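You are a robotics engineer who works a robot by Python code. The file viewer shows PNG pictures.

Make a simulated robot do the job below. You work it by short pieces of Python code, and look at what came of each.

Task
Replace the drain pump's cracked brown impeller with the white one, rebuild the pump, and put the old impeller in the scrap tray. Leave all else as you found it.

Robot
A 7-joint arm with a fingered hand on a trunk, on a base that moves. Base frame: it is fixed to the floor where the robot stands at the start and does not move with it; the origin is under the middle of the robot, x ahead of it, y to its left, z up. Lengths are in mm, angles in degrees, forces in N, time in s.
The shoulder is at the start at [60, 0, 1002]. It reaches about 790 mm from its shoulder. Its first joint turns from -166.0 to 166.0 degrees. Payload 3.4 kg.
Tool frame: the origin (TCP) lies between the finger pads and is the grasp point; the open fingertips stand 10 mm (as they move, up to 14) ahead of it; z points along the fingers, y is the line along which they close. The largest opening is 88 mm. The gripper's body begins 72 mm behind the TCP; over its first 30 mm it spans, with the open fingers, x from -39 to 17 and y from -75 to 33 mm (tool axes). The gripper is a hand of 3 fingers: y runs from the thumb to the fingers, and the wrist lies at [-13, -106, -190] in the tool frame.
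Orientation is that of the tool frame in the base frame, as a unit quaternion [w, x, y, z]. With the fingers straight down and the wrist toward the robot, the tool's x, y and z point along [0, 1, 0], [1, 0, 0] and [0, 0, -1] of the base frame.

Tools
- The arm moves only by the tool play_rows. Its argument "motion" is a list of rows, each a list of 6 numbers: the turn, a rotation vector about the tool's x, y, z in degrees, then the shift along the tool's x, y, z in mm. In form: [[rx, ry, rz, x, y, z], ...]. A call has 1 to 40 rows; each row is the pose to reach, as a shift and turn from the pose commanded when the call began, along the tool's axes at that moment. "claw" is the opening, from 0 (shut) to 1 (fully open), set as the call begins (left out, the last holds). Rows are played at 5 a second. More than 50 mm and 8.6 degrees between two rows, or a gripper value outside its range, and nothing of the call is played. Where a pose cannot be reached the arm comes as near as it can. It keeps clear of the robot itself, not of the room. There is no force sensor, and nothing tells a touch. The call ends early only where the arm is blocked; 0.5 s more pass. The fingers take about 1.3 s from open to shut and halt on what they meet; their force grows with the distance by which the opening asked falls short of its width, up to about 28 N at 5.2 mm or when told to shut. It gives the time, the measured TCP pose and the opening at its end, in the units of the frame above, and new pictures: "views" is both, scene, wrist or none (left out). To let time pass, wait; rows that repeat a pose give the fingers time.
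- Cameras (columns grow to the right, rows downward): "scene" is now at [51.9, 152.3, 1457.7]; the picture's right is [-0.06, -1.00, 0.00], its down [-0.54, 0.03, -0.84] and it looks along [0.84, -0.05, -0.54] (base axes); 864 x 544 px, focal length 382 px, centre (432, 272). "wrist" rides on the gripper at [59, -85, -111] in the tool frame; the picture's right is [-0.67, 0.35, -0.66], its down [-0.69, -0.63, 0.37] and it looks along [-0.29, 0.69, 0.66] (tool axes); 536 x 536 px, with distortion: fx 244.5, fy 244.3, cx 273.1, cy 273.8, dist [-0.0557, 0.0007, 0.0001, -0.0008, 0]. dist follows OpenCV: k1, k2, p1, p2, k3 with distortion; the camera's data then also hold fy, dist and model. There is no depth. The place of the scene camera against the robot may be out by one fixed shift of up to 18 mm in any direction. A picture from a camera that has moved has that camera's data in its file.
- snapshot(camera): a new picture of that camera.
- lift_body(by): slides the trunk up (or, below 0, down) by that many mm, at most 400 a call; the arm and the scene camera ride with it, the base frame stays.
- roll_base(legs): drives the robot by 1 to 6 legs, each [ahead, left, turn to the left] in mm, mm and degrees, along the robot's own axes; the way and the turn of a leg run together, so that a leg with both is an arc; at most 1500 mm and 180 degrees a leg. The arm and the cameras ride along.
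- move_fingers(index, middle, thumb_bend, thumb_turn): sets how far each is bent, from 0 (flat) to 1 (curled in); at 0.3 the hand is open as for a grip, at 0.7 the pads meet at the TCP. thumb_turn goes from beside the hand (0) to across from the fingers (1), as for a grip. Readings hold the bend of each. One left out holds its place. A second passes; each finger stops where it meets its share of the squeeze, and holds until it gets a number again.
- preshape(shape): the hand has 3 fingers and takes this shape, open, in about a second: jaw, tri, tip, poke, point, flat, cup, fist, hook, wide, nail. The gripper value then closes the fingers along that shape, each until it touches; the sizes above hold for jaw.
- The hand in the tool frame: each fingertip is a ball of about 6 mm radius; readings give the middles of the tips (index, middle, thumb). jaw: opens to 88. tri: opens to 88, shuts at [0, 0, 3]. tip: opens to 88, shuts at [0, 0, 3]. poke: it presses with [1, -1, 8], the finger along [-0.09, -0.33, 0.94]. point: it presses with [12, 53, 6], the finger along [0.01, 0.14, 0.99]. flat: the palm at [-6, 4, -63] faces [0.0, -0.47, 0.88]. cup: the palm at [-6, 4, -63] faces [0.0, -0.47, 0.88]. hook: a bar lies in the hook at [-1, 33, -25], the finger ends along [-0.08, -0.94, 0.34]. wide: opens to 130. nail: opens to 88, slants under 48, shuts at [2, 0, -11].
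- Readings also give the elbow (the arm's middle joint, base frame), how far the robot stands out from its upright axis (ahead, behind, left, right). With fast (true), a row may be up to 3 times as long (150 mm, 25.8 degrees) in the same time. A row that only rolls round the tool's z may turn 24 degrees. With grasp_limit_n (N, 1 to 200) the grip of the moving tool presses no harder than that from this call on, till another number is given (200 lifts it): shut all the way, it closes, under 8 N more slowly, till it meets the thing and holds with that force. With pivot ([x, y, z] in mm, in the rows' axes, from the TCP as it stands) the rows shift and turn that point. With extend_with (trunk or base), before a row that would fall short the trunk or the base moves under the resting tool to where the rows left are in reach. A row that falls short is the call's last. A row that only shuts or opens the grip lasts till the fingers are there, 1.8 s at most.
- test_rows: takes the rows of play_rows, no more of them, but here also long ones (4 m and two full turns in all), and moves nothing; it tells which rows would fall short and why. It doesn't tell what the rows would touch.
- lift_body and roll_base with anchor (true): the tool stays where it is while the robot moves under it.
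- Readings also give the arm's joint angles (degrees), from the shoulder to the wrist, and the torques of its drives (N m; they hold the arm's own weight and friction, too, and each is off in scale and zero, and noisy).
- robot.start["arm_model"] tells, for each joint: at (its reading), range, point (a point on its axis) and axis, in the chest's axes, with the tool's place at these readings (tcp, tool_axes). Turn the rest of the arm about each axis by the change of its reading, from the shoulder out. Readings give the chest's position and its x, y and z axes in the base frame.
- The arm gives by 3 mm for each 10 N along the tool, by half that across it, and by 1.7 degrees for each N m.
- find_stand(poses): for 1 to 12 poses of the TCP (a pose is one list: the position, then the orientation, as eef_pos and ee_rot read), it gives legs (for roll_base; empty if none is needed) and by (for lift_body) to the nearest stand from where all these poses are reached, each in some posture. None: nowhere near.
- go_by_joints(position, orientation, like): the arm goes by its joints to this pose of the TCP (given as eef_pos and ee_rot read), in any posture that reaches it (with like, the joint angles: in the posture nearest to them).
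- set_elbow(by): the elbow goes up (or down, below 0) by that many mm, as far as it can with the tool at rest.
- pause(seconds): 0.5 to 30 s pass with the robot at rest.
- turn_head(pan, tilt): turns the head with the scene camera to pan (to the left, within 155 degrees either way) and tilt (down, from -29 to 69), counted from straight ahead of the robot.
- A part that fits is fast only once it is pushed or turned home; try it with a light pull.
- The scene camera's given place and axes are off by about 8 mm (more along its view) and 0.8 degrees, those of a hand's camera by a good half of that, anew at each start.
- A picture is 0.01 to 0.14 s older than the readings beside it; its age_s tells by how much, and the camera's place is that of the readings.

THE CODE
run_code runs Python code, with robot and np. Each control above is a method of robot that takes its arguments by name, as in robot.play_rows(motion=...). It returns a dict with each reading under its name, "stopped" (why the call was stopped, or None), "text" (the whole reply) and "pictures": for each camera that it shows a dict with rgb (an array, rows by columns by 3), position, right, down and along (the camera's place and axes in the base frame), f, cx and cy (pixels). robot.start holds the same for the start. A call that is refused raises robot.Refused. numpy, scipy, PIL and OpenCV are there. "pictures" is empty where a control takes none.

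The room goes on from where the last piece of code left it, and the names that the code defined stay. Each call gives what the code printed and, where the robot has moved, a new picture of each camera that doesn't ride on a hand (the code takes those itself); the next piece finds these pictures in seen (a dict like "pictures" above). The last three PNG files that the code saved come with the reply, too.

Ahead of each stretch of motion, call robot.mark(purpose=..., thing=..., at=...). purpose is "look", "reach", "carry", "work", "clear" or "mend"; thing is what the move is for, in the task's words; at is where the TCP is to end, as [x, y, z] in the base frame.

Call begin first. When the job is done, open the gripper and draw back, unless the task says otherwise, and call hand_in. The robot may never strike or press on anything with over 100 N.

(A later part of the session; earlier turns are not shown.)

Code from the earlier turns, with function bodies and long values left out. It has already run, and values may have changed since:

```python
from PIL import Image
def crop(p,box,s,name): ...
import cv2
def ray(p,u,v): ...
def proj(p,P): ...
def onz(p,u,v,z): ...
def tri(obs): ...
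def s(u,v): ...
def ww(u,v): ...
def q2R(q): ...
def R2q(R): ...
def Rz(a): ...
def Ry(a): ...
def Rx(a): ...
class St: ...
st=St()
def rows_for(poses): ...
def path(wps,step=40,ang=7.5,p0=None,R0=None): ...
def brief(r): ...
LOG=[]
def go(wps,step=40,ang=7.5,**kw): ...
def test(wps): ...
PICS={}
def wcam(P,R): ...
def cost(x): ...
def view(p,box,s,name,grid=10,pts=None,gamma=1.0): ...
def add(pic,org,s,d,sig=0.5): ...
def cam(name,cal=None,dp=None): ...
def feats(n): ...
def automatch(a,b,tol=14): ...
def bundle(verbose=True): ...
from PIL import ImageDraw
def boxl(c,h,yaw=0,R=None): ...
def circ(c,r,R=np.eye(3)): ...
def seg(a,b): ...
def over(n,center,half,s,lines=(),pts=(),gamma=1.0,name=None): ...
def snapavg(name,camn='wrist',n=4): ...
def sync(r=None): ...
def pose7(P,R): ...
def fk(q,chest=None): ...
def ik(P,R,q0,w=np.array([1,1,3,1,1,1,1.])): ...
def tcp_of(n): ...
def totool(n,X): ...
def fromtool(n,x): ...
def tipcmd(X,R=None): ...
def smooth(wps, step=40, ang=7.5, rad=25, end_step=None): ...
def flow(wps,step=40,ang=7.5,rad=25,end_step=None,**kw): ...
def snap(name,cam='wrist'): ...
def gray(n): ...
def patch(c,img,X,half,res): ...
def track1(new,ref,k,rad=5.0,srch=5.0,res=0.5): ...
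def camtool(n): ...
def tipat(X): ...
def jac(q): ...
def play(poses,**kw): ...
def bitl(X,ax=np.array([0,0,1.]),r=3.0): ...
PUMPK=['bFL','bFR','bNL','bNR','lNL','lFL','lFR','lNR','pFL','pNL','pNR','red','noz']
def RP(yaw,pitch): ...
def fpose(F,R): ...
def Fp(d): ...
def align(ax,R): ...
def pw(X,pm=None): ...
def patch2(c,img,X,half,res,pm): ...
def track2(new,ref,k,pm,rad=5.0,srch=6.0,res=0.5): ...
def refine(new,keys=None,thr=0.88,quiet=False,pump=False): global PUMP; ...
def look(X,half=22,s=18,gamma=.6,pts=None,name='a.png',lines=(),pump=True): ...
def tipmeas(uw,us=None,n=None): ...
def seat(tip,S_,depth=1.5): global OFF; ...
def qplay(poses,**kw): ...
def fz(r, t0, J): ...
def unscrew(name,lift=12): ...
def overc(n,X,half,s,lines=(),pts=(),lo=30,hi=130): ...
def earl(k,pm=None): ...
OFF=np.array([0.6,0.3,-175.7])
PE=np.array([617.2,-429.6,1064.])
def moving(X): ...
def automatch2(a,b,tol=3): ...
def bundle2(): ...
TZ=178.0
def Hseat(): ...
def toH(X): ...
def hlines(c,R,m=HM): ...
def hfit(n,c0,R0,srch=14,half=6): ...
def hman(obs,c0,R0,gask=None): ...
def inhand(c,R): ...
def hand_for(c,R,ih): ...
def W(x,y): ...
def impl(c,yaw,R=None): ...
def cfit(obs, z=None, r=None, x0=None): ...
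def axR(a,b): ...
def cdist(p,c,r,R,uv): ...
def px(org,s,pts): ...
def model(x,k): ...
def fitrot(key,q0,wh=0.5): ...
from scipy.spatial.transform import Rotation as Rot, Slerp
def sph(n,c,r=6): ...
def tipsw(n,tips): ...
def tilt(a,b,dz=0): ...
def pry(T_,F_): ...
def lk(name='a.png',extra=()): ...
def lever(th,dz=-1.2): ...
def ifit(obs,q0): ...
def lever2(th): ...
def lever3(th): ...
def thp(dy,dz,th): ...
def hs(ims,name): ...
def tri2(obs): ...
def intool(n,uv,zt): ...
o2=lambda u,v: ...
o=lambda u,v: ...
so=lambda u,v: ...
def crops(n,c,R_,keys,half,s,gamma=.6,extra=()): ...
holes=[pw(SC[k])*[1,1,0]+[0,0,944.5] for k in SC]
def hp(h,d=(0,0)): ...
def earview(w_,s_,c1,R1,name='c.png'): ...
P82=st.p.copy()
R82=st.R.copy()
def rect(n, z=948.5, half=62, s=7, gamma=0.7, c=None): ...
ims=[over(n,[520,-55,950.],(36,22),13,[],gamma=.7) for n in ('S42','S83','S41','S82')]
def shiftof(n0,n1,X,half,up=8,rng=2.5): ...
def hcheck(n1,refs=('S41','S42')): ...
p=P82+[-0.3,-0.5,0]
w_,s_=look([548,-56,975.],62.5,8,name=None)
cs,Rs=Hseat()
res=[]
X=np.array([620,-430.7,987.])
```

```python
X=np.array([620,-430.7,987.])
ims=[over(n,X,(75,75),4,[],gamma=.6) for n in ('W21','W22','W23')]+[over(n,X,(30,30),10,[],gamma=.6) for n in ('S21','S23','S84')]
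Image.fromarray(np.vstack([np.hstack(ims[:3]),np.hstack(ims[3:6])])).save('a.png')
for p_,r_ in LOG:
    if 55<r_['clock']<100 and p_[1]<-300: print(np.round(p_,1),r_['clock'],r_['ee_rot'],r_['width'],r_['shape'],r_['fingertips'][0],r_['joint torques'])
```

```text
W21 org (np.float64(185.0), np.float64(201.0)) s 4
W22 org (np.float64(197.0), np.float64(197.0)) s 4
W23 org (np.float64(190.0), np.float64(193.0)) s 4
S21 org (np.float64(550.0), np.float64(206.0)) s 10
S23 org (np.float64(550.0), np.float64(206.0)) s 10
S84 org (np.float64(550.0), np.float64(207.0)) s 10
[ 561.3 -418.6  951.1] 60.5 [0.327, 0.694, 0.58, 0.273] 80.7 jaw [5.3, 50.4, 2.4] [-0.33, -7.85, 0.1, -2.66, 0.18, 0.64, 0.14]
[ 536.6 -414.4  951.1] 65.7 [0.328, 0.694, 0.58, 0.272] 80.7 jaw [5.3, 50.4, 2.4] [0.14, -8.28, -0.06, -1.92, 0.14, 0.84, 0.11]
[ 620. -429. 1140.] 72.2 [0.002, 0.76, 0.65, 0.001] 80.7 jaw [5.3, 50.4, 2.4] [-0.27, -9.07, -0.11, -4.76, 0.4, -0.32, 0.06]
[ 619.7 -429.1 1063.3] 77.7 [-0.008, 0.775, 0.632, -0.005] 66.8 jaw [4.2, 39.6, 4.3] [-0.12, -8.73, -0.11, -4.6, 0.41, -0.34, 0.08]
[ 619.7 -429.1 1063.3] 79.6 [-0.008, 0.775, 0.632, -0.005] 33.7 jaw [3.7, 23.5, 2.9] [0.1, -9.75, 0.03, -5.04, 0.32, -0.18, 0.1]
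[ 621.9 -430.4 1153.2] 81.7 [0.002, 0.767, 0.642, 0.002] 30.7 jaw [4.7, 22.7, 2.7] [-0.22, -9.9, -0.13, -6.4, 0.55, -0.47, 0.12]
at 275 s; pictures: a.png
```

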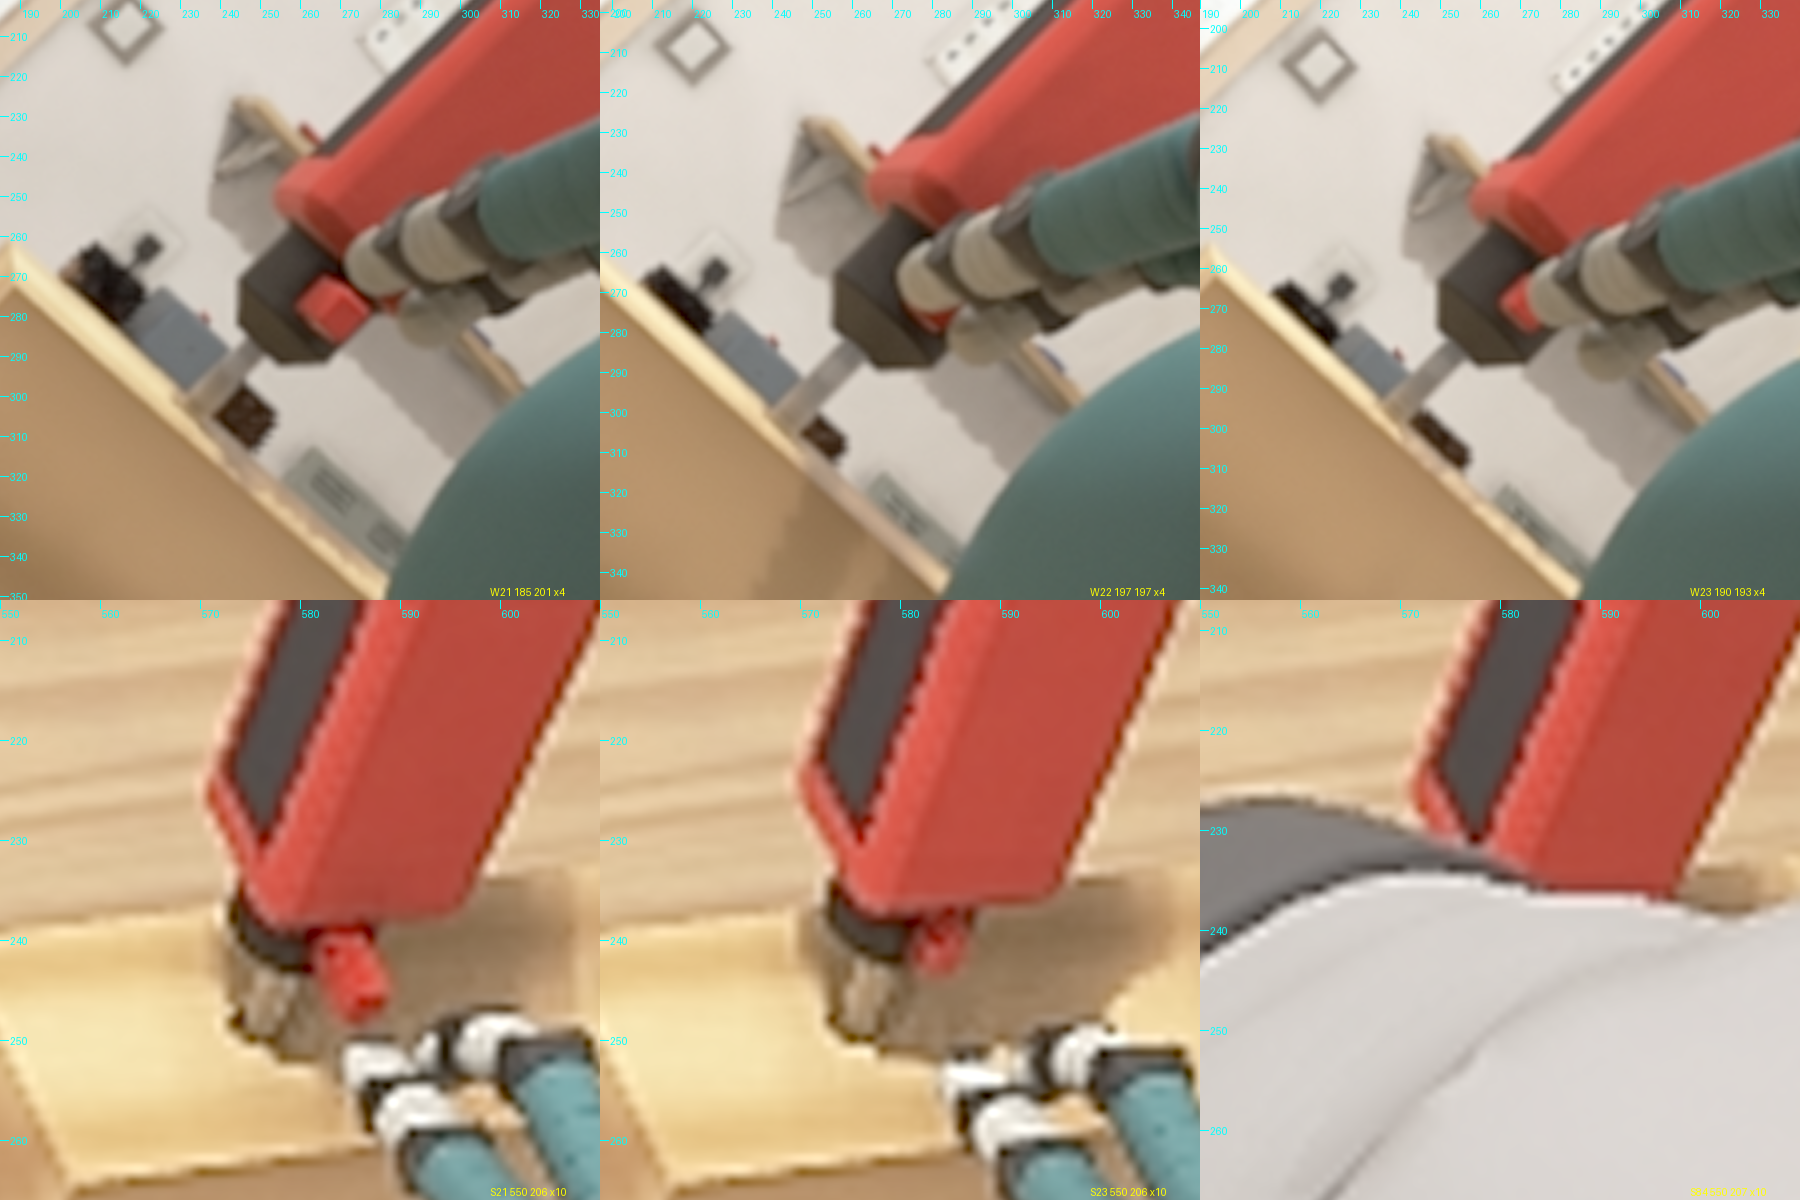

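```python
Rp=Rot.from_quat([0.694,0.58,0.273,0.327]).as_matrix(); tp_=np.array([561.3,-418.6,951.1])+Rp@np.array([5.3,50.4,2.4]); print('earlier push tip',tp_)
du=np.array([np.cos(np.radians(-8)),np.sin(np.radians(-8)),0]); dv=np.array([-du[1],du[0],0]); D0=np.array([620,-430.7,0])
print((tp_-D0)@du,(tp_-D0)@dv)
def bx(c,yaw,z0,z1,h=19):
    q=np.array([[h,h],[h,-h],[-h,-h],[-h,h],[h,h]])@Rz(yaw)[:2,:2].T+c[:2]; L=[np.c_[q,np.full(5,z)] for z in (z0,z1)]
    return L+[np.array([[*k,z0],[*k,z1]]) for k in q[:4]]
L=bx(D0,-8,997,1107)+circ(D0+[0,0,951.5],4)
hs([over(n,[620,-430.7,1035.],(32,48),10,L,gamma=.7) for n in ('S23','S73','S84')],'b.png')
def sideR(al,ph):
    y=du*np.cos(np.radians(al))-dv*np.sin(np.radians(al)); h=-(dv*np.cos(np.radians(al))+du*np.sin(np.radians(al)))
    z=h*np.sin(np.radians(ph))+np.array([0,0,-np.cos(np.radians(ph))]); return np.c_[np.cross(y,z),y,z]
RSD=sideR(12,68); MT=np.array([-9.3,50,2.8])
def sp(u,v,z,R_=RSD): return (D0+du*u+dv*v+[0,0,z]-R_@MT,R_)
wps=[(np.array([575,-200,1105.]),sideR(6,18)),sp(46,75,1085,sideR(10,50)),sp(44,25,1020),sp(40,0,987),sp(22,0,987)]
for w in wps: print(w[0].round(),'wrist',(w[0]+w[1]@[-13,-106,-190]).round(),'cam',(w[0]+w[1]@[59,-85,-111]).round())
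print(test(wps)['text'])
```

```text
earlier push tip [ 595.65 -419.4   988.43]
-25.681080241038668 7.798148638161363
S23 org (np.float64(555.0), np.float64(170.0)) s 10
S73 org (np.float64(556.0), np.float64(170.0)) s 10
S84 org (np.float64(556.0), np.float64(170.0)) s 10
[ 575. -200. 1105.] wrist [ 483. -129. 1290.] cam [ 514.  -92. 1192.]
[ 631. -340. 1080.] wrist [ 573. -176. 1212.] cam [ 588. -196. 1106.]
[ 622. -389. 1012.] wrist [ 581. -192. 1096.] cam [ 585. -243.  999.]
[ 615. -413.  979.] wrist [ 574. -216. 1063.] cam [ 578. -267.  966.]
[ 597. -411.  979.] wrist [ 556. -214. 1063.] cam [ 560. -264.  966.]
every row is in reach
fingertips at the last pose, as now bent (base frame): [[625.0, -421.0, 974.0], [623.0, -427.0, 988.0], [571.0, -403.0, 979.0]]
every row is in reach
fingertips at the last pose, as now bent (base frame): [[625.0, -421.0, 974.0], [623.0, -427.0, 988.0], [571.0, -403.0, 979.0]]
at 275 s; pictures: scene, b.png
```

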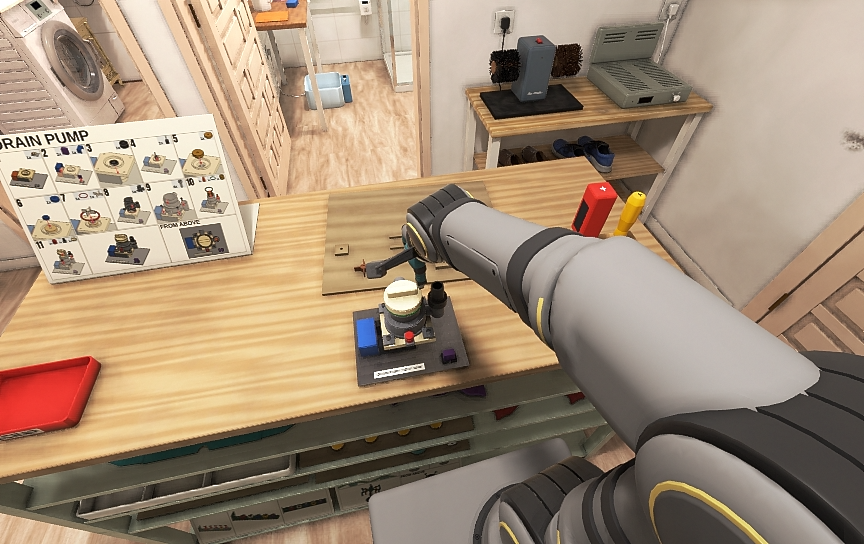

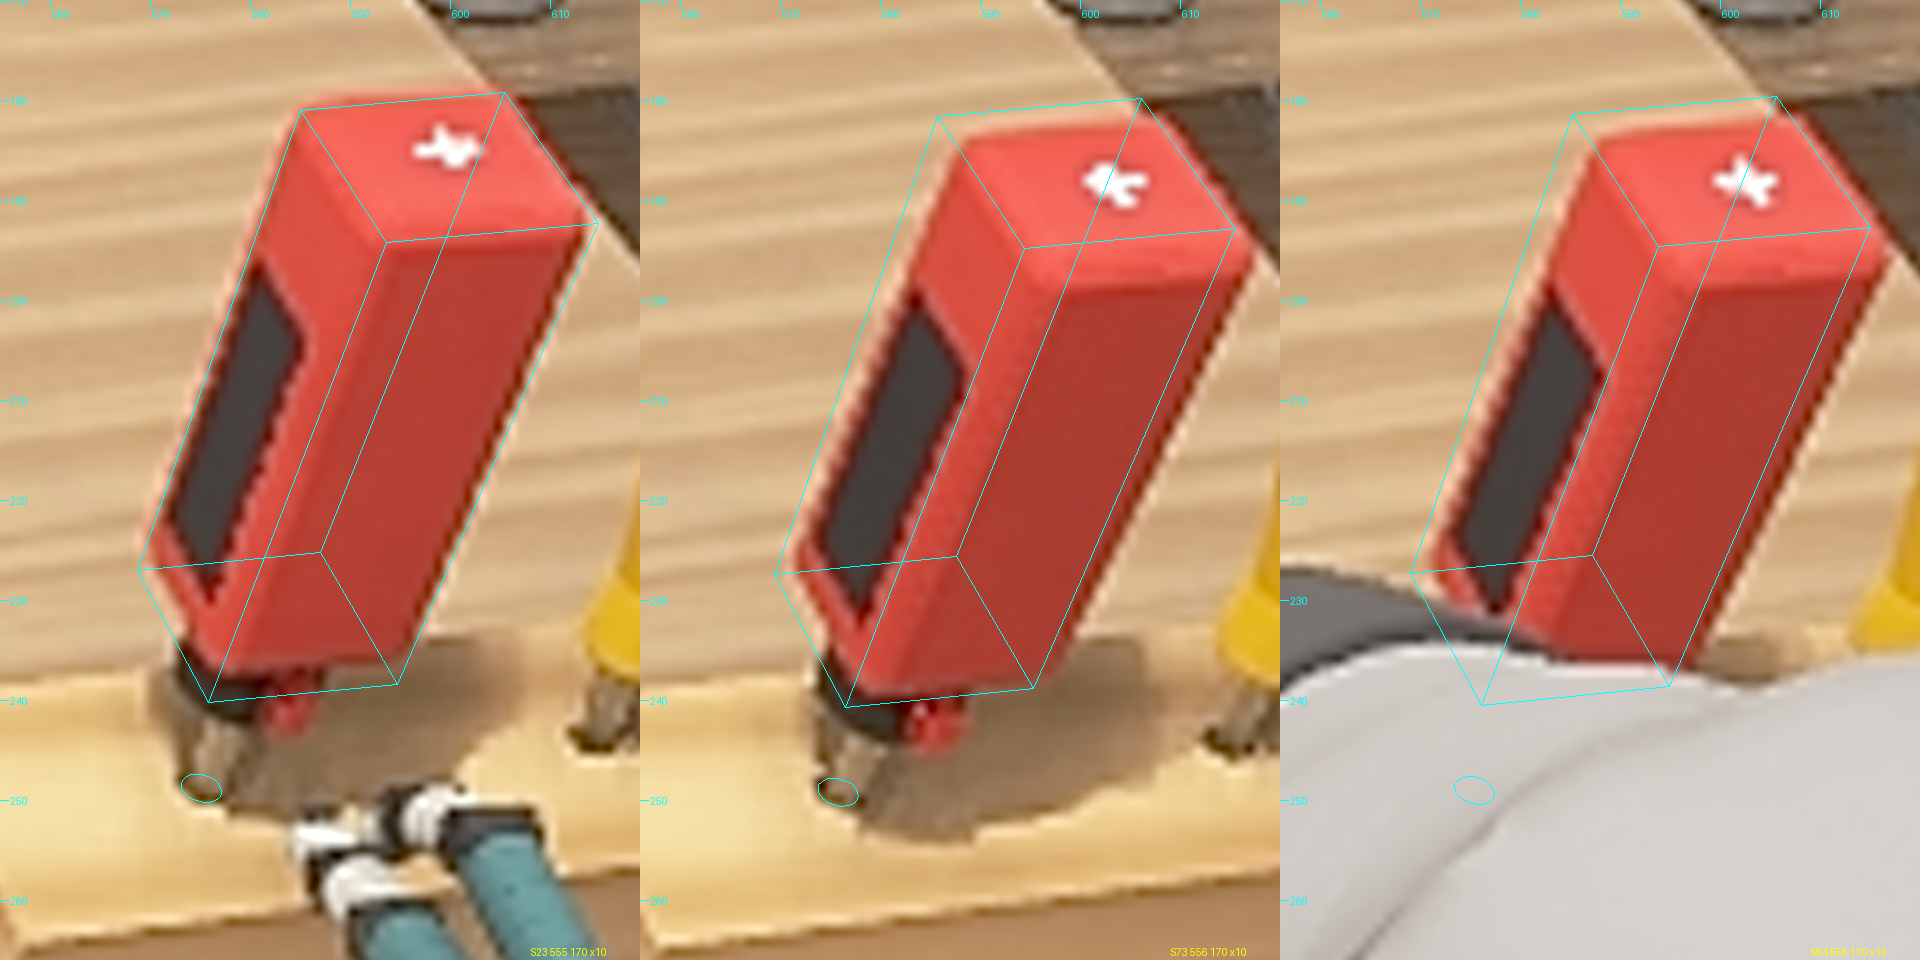

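```python
D0=np.array([619,-431.3,0]); BI2=np.array([1.3,0.3,0])
def sp(u,v,z,R_=RSD): return (D0+du*u+dv*v+[0,0,z]-R_@MT-BI2,R_)
wps=[(np.array([575,-190,1100.]),sideR(6,18)),sp(46,75,1085,sideR(10,50)),sp(44,25,1020),sp(41,0,987)]
robot.mark(purpose='reach',thing="driver's direction slide",at=wps[-1][0].tolist())
r=flow(wps,step=30,rad=25,end_step=8,claw=1.0,grasp_limit_n=200); print(r['joint angles'],r['elbow'])
X=D0+du*20+[0,0,987]
w_,s_=look(X,62.5,8,name=None,pump=False)
tp=tipsw(w_,r['fingertips']); print([(float(round((t-D0)@du,1)),float(round((t-D0)@dv,1)),float(round(t[2],1))) for t in tp])
def bar(u0,u1,h=4):
    q=[D0+du*u+dv*a*h+[0,0,987+b*h] for u in (u0,u1) for a,b in ((1,1),(1,-1),(-1,-1),(-1,1),(1,1))]; return [np.array(q[:5]),np.array(q[5:])]
L=bx(D0,-8,997,1107)+bar(-17,27)+sph(w_,tp[1])
hs([over(w_,X,(60,60),8,L,gamma=.6),over(s_,X,(30,30),16,L,gamma=.7)],'a.png')
```

```text
t 278.3 pos [615.0, -413.1, 980.3] err [1.6  1.39 0.87] rot err [-0.23 -0.05 -0.08] w 87.8 stopped None
   tq [0.26, -8.78, -1.33, -3.42, -0.35, 0.46, 0.13]
[3.6, 37.9, -10.2, 105.2, -101.3, 53.1, 67.1] [369.3, -149.5, 1288.0]
S85 n 12 med err 0.14
W85 too few []
tool by cam [ 614.94 -414.93  980.78] cmd [ 613.4  -414.49  979.43] diff [ 1.55 -0.44  1.35]
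W85 org (np.float64(216.5), np.float64(239.5)) s 8
S85 org (np.float64(514.5), np.float64(167.5)) s 8
torques [0.26, -8.78, -1.33, -3.42, -0.35, 0.46, 0.13] tips [[4.7, 48.8, 1.7], [-10.4, 50.2, 2.7], [0.1, -50.3, 0.9]]
[(41.5, 5.6, 976.0), (41.4, -1.1, 989.7), (-55.6, 25.4, 980.1)]
W85 org (np.float64(219.0), np.float64(242.0)) s 8
S85 org (np.float64(547.0), np.float64(200.0)) s 16
at 278 s; pictures: scene, a.png
```

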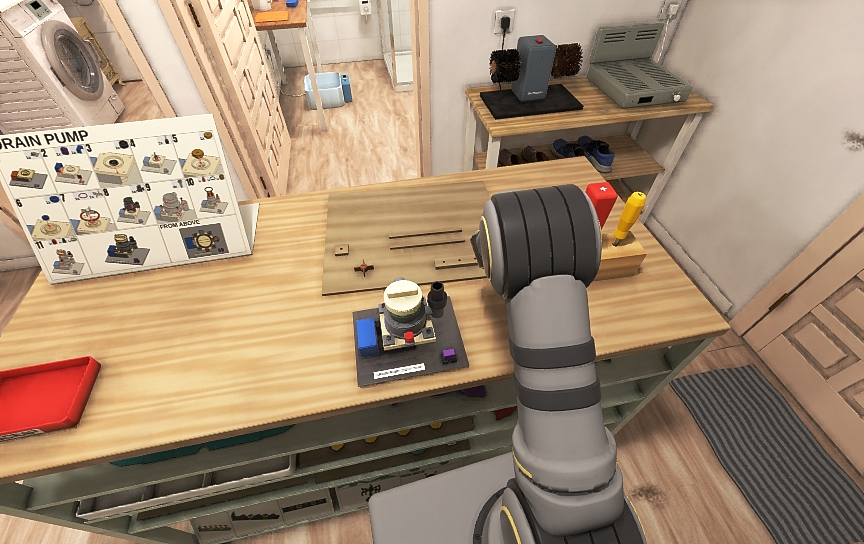

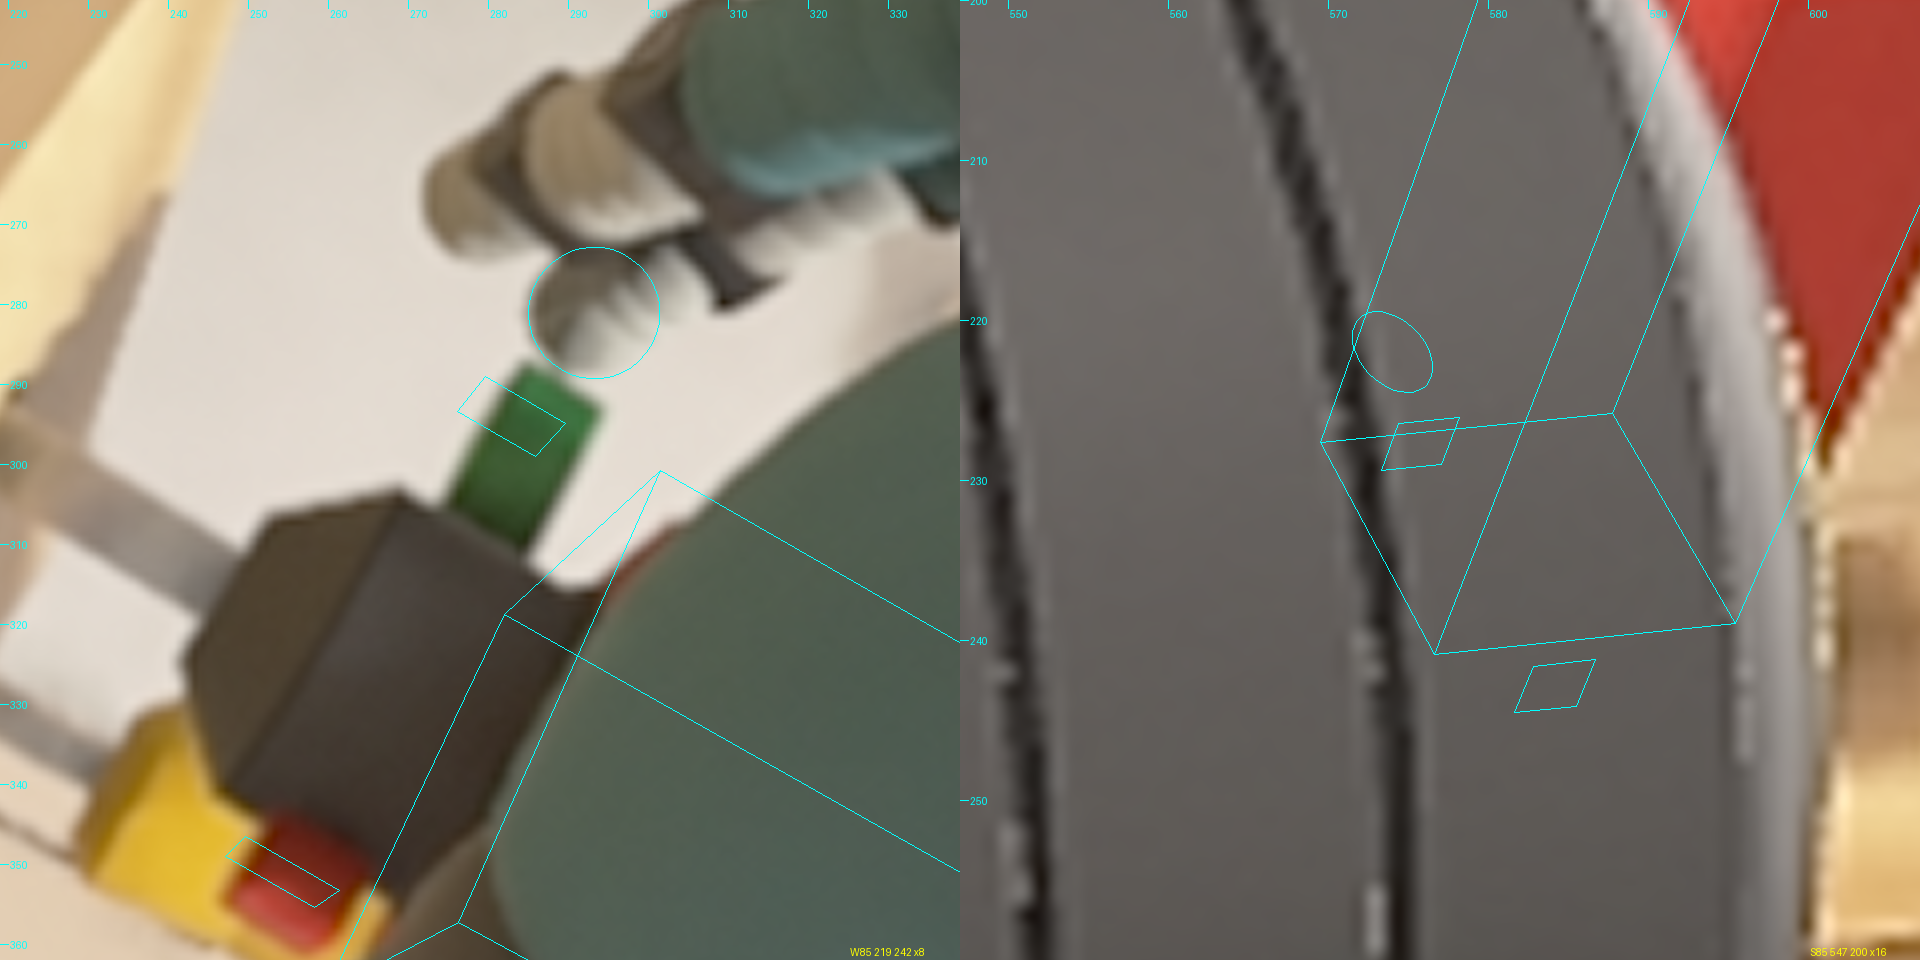

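```python
robot.mark(purpose='work',thing="driver's direction slide, back to tighten",at=sp(24,0.5,987)[0].tolist())
r=play([sp(u,0.5,987) for u in (37,33.5,30.5,28,26,24)])
w_,s_=look(X,62.5,8,name=None,pump=False)
hs([over('W85',X,(60,60),8,bar(-20,30.5),gamma=.6),over(w_,X,(60,60),8,bar(-20,30.5),gamma=.6)],'b.png')
```

```text
t 279.9 pos [600.3, -411.5, 979.2] err [ 3.67  0.13 -0.23] rot err [-0.29 -0.01  0.1 ] w 87.9 stopped None
   tq [0.76, -9.16, -1.88, -2.85, -0.01, 0.81, 0.09]
S86 n 13 med err 0.13
W86 too few ['kNL']
tool by cam [ 599.35 -411.    979.87] cmd [ 596.63 -411.63  979.43] diff [2.72 0.63 0.44]
W86 org (np.float64(225.5), np.float64(223.5)) s 8
S86 org (np.float64(514.5), np.float64(167.5)) s 8
torques [0.76, -9.16, -1.88, -2.85, -0.01, 0.81, 0.09] tips [[4.7, 48.8, 1.7], [-8.4, 51.8, 2.3], [0.1, -50.3, 0.9]]
W85 org (np.float64(219.0), np.float64(242.0)) s 8
W86 org (np.float64(228.0), np.float64(226.0)) s 8
at 280 s; pictures: scene, b.png
```

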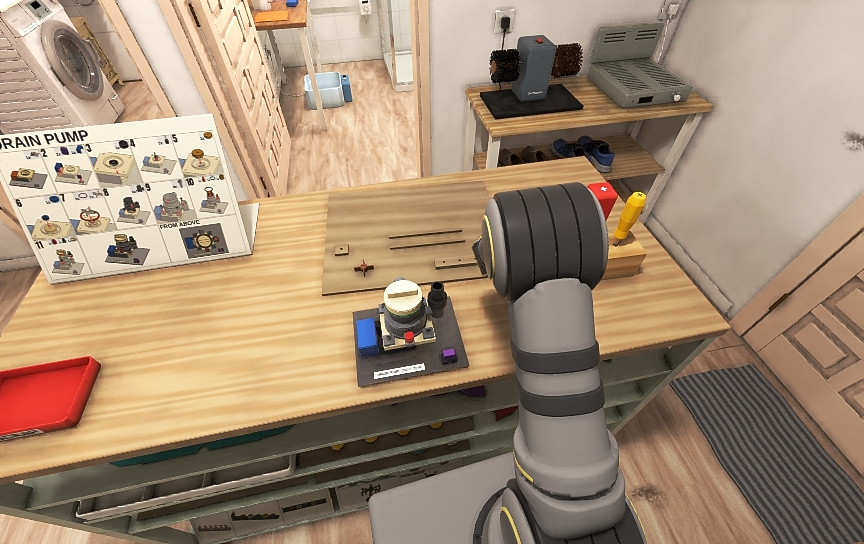

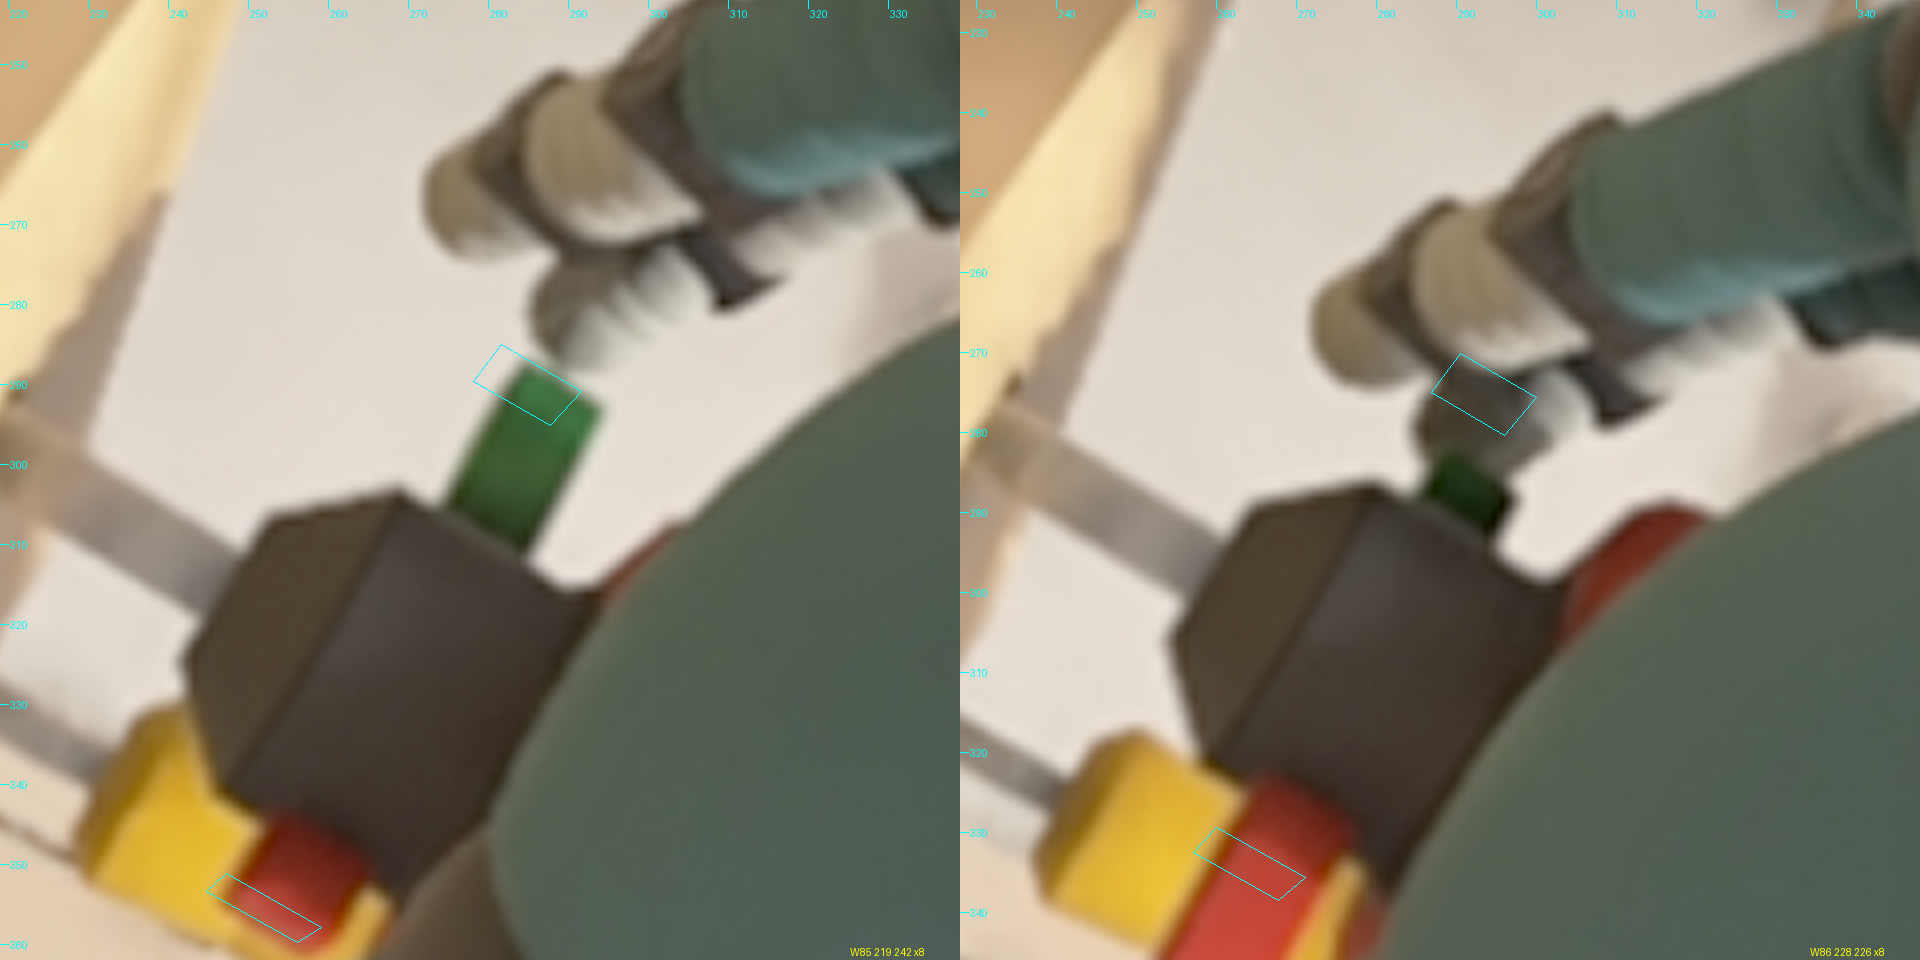

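```python
RDV=RP(-8,0); PDV=np.array([616.5,-430.6,1135.])
robot.mark(purpose='reach',thing='red screwdriver',at=[616.5,-430.6,1064])
r=flow([sp(41,1,988),sp(45,25,1020),sp(46,75,1090,sideR(10,50)),(np.array([622,-375,1152.]),sideR(3,18)),(PDV+[0,3,12],RDV),(PDV,RDV)],step=30,rad=14,end_step=10)
X=np.array([616,-432,1107.])
w_,s_=look(X,62.5,8,name=None,pump=False)
L=bx(np.array([616,-432.3,0]),-8,1060,1107)
hs([over(w_,X,(70,70),7,L,gamma=.6),over(s_,X-[0,0,40],(45,45),11,L,gamma=.7)],'a.png')
print(OFF,TZ,PE)
```

```text
t 283.1 pos [618.3, -430.2, 1136.2] err [1.8 0.4 1.2] rot err [ 0.08 -0.09 -0.03] w 87.9 stopped None
   tq [0.05, -8.48, -0.15, -4.89, 0.35, -0.34, 0.06]
S87 n 15 med err 0.18
W87 n 6 med err 0.09
tool by cam [ 617.55 -430.45 1136.05] cmd [ 616.5 -430.6 1135. ] diff [1.05 0.15 1.05]
W87 org (np.float64(170.5), np.float64(275.5)) s 8
S87 org (np.float64(539.5), np.float64(125.5)) s 8
torques [0.05, -8.48, -0.15, -4.89, 0.35, -0.34, 0.06] tips [[4.7, 48.8, 1.7], [-10.6, 49.6, 3.1], [0.1, -50.3, 0.9]]
W87 org (np.float64(163.0), np.float64(268.0)) s 7
S87 org (np.float64(549.0), np.float64(161.0)) s 11
[   0.6    0.3 -175.7] 178.0 [ 617.2 -429.6 1064. ]
at 283 s; pictures: scene, a.png
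```

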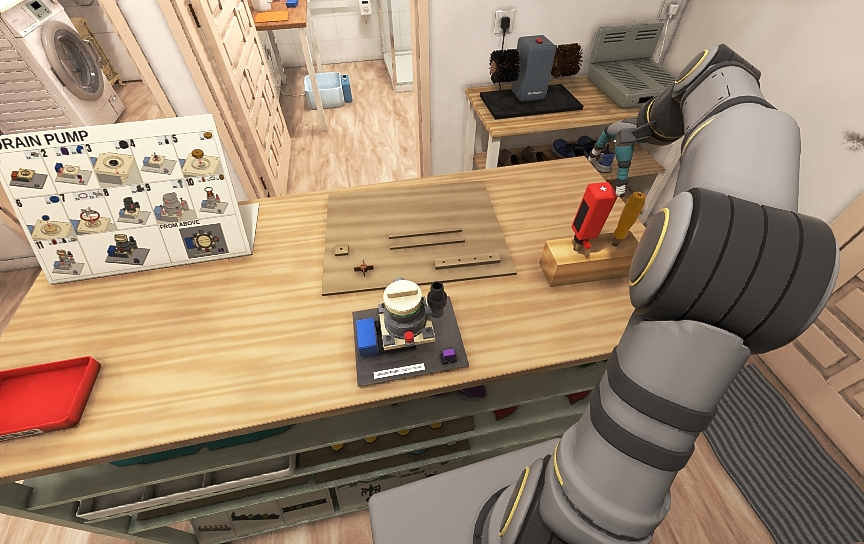

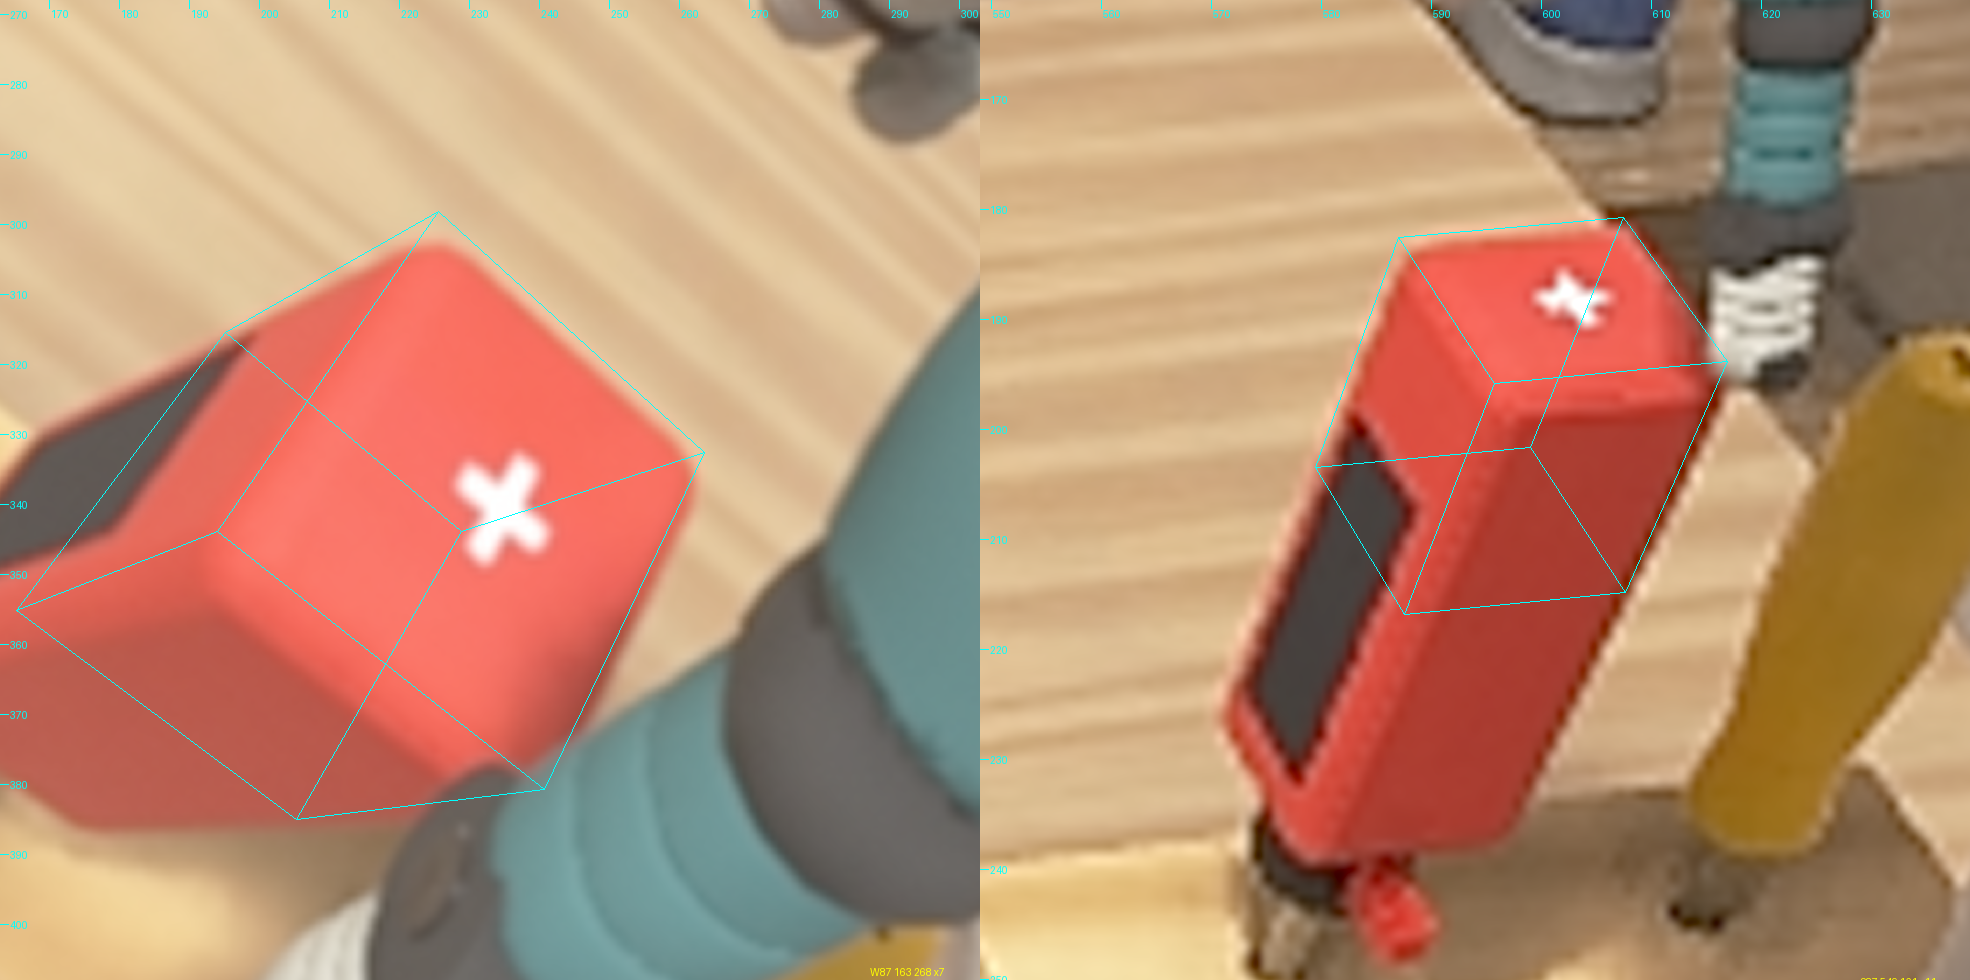

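```python
top=onz(cam('W87'),234.9,340.9,1107.3); print(top)
ax_g=top+(np.array([620,-430.7,940])-top)*(45/167); print(ax_g)
PGD=np.r_[(ax_g+1.5*dv-1.0*du)[:2]-[1.1,0.15],1063.0]; RDV=RP(-9.5,0); print(PGD)
play([(np.r_[PGD[:2],z],RDV) for z in (1122,1103,1085,1072,1065,1063)],claw=0.78)
r=qplay([(PGD,RDV)],claw=0.0,grasp_limit_n=200); print(r['fingertips'],r['width'])
robot.mark(purpose='carry',thing='red screwdriver, to the near right screw',at=[511,-88,1142])
PU=np.array([618.6,-429.5,1063.])
r=play([((PGD+PU)/2+[0,0,2],RDV)]+[(PU+[0,0,z],RDV) for z in (8,22,45,70,90)])
w_,s_=look([620,-430.7,975.],62.5,8,name=None,pump=False)
hs([over('W25',(160,355),(30,30),15,[],gamma=.6),over(w_,(160,355),(30,30),15,[],gamma=.6)],'b.png')
```

```text
[ 614.78 -434.36 1107.3 ]
[ 616.19 -433.37 1062.22]
[ 614.31 -431.9  1063.  ]
t 284.9 pos [615.6, -432.3, 1063.2] err [ 1.29 -0.4   0.2 ] rot err [ 0.07 -0.09  0.01] w 73.3 stopped None
   tq [-0.14, -8.69, -0.14, -4.95, 0.32, -0.19, 0.12]
[[3.0, 26.3, 2.8], [-9.8, 27.3, 2.7], [0.2, -21.9, 2.1]] 33.1
t 289.6 pos [621.1, -429.6, 1153.4] err [ 2.5 -0.1  0.4] rot err [ 0.07 -0.09  0.01] w 32.7 stopped None
   tq [-0.17, -9.9, 0.12, -6.47, 0.58, -0.46, 0.16]
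S88 n 16 med err 0.19
W88 n 7 med err 0.39
tool by cam [ 620.05 -429.48 1153.51] cmd [ 618.6 -429.5 1153. ] diff [1.45 0.02 0.51]
W88 org (np.float64(94.5), np.float64(299.5)) s 8
S88 org (np.float64(516.5), np.float64(178.5)) s 8
torques [-0.17, -9.9, 0.12, -6.47, 0.58, -0.46, 0.16] tips [[3.0, 26.3, 2.8], [-10.5, 26.8, 2.3], [0.2, -21.9, 2.1]]
W25 org (np.int64(130), np.int64(325)) s 15
W88 org (np.int64(130), np.int64(325)) s 15
at 290 s; pictures: scene, b.png
```

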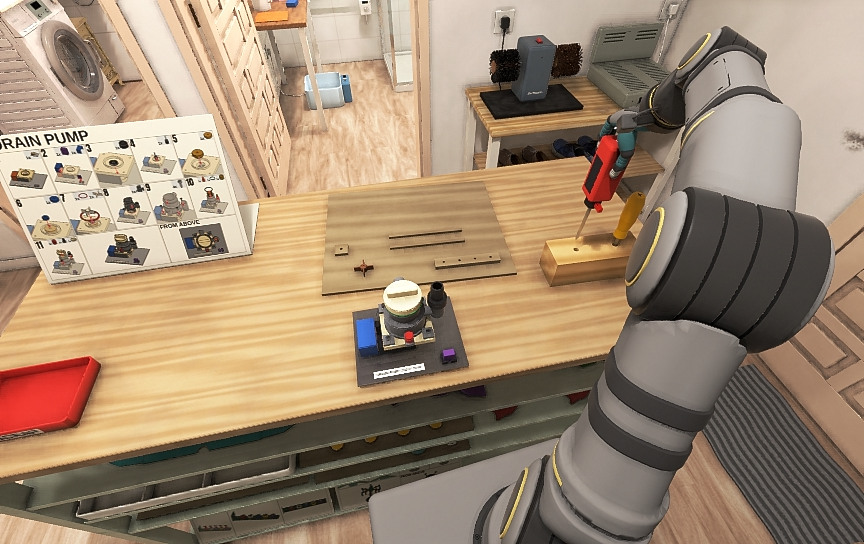

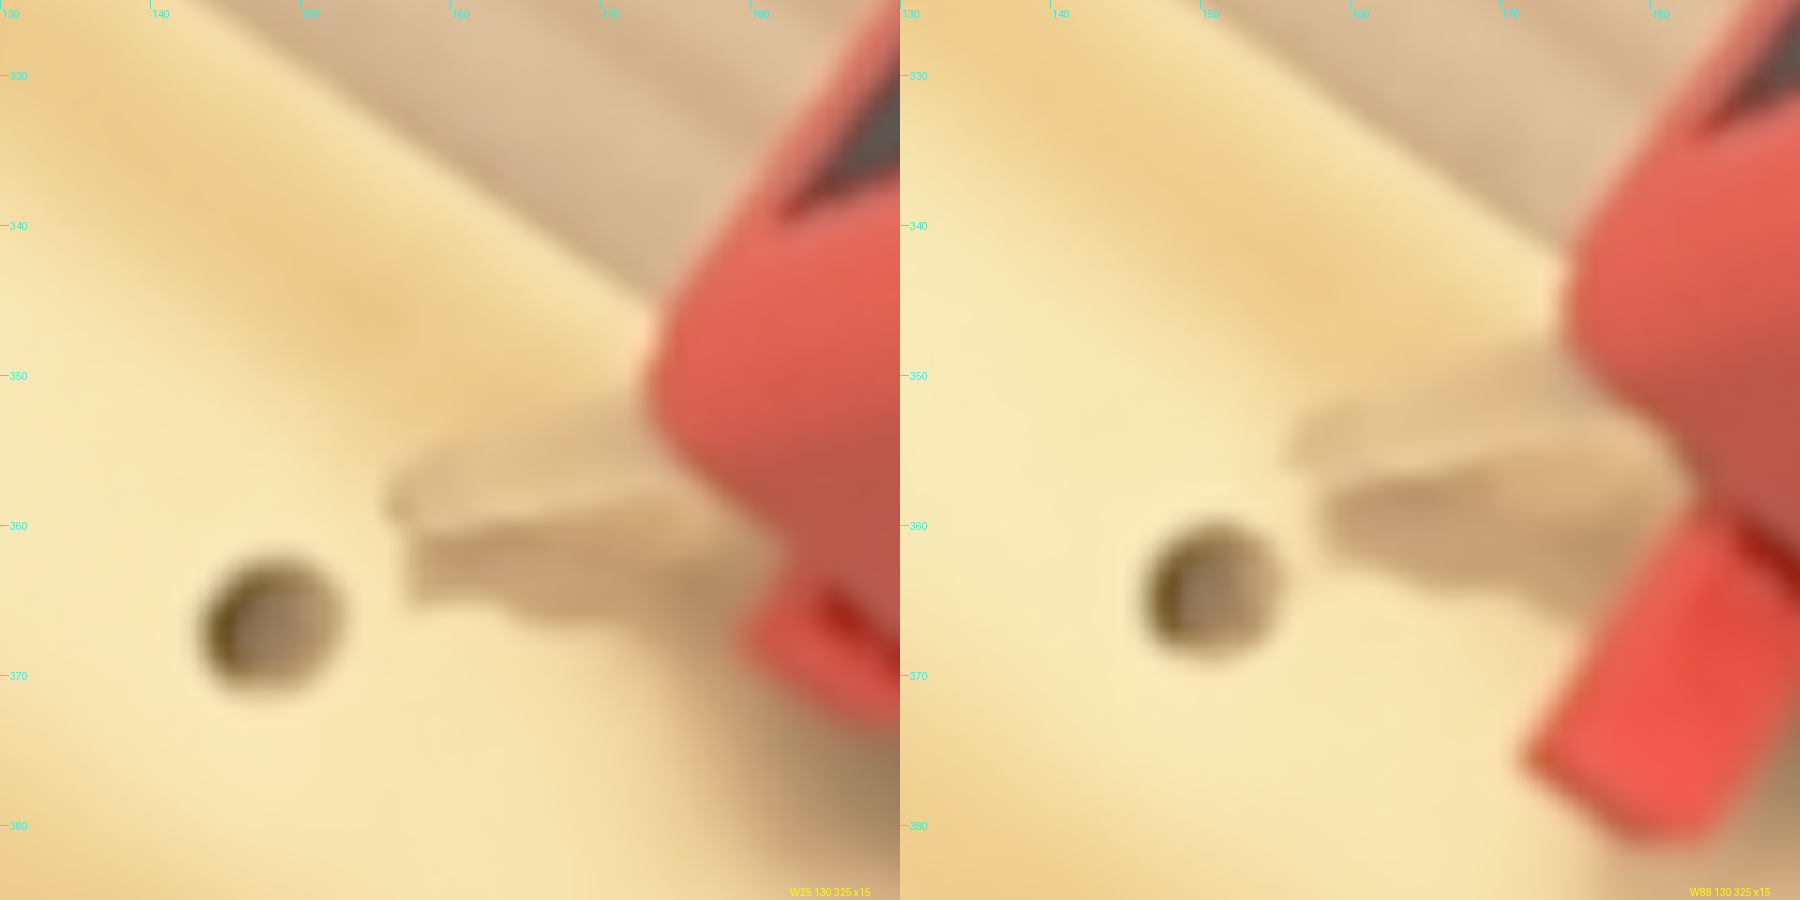

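```python
tip=tipmeas((156.5,355.7)); OFF=tip-st.p; print(OFF)
nr=onz(cam('W84'),154.3,410.5,955); nl=onz(cam('W84'),49+297/11,328+293/11,955); print(nr,nl,holes)
RDV=RP(-10,0); SNR=np.r_[holes[1][:2],955.0]
r=flow([(tipat([570,-300,990]),RDV),(tipat([506,-165,985]),RDV),(tipat([506,-100,972]),RDV),(tipat(SNR+[0,0,12]),RDV),(tipat(SNR+[0,0,6]),RDV)],step=32,rad=20,end_step=5)
PUMPK[:]=[k for k in PUMPK if k not in ('red','noz')]
def sview(X,name='a.png',half=16,gamma=.6):
    w_,s_=look(X,half,8,name=None)
    hs([over(w_,X,(half,half),480/half,[],pts=[X],gamma=gamma),over(s_,X,(half*.6,half*.6),800/half,[],pts=[X],gamma=gamma+.1)],name); return w_,s_
sview(SNR)
```

```text
tip [ 624.95 -426.79  975.26]
[   6.35    2.71 -177.74]
[511.76 -87.94 955.  ] [516.15 -18.1  955.  ] [array([516.45, -18.  , 944.5 ]), array([511.12, -87.77, 944.5 ]), array([586.1 , -23.39, 944.5 ]), array([580.77, -93.15, 944.5 ])]
t 293.7 pos [506.6, -89.9, 1138.2] err [ 1.82  0.58 -0.54] rot err [-0.09 -0.07  0.02] w 31.5 stopped None
   tq [0.19, -0.24, -2.02, -6.29, 0.08, -0.76, 0.09]
S89 n 13 med err 0.11
PUMP [-1.52  1.2  -0.93]
W89 n 11 med err 0.21
tool by cam [ 506.47  -90.33 1137.  ] cmd [ 504.78  -90.48 1138.74] diff [ 1.7   0.15 -1.74]
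W89 org (np.float64(139.0), np.float64(341.0)) s 8
S89 org (np.float64(413.0), np.float64(314.0)) s 8
torques [0.19, -0.24, -2.02, -6.29, 0.08, -0.76, 0.09] tips [[3.0, 26.3, 2.8], [-8.8, 26.5, 3.6], [-0.8, -22.1, 2.8]]
W89 org (np.float64(139.0), np.float64(341.0)) s 30.0
S89 org (np.float64(419.4), np.float64(320.4)) s 50.0
at 294 s; pictures: scene, a.png
```

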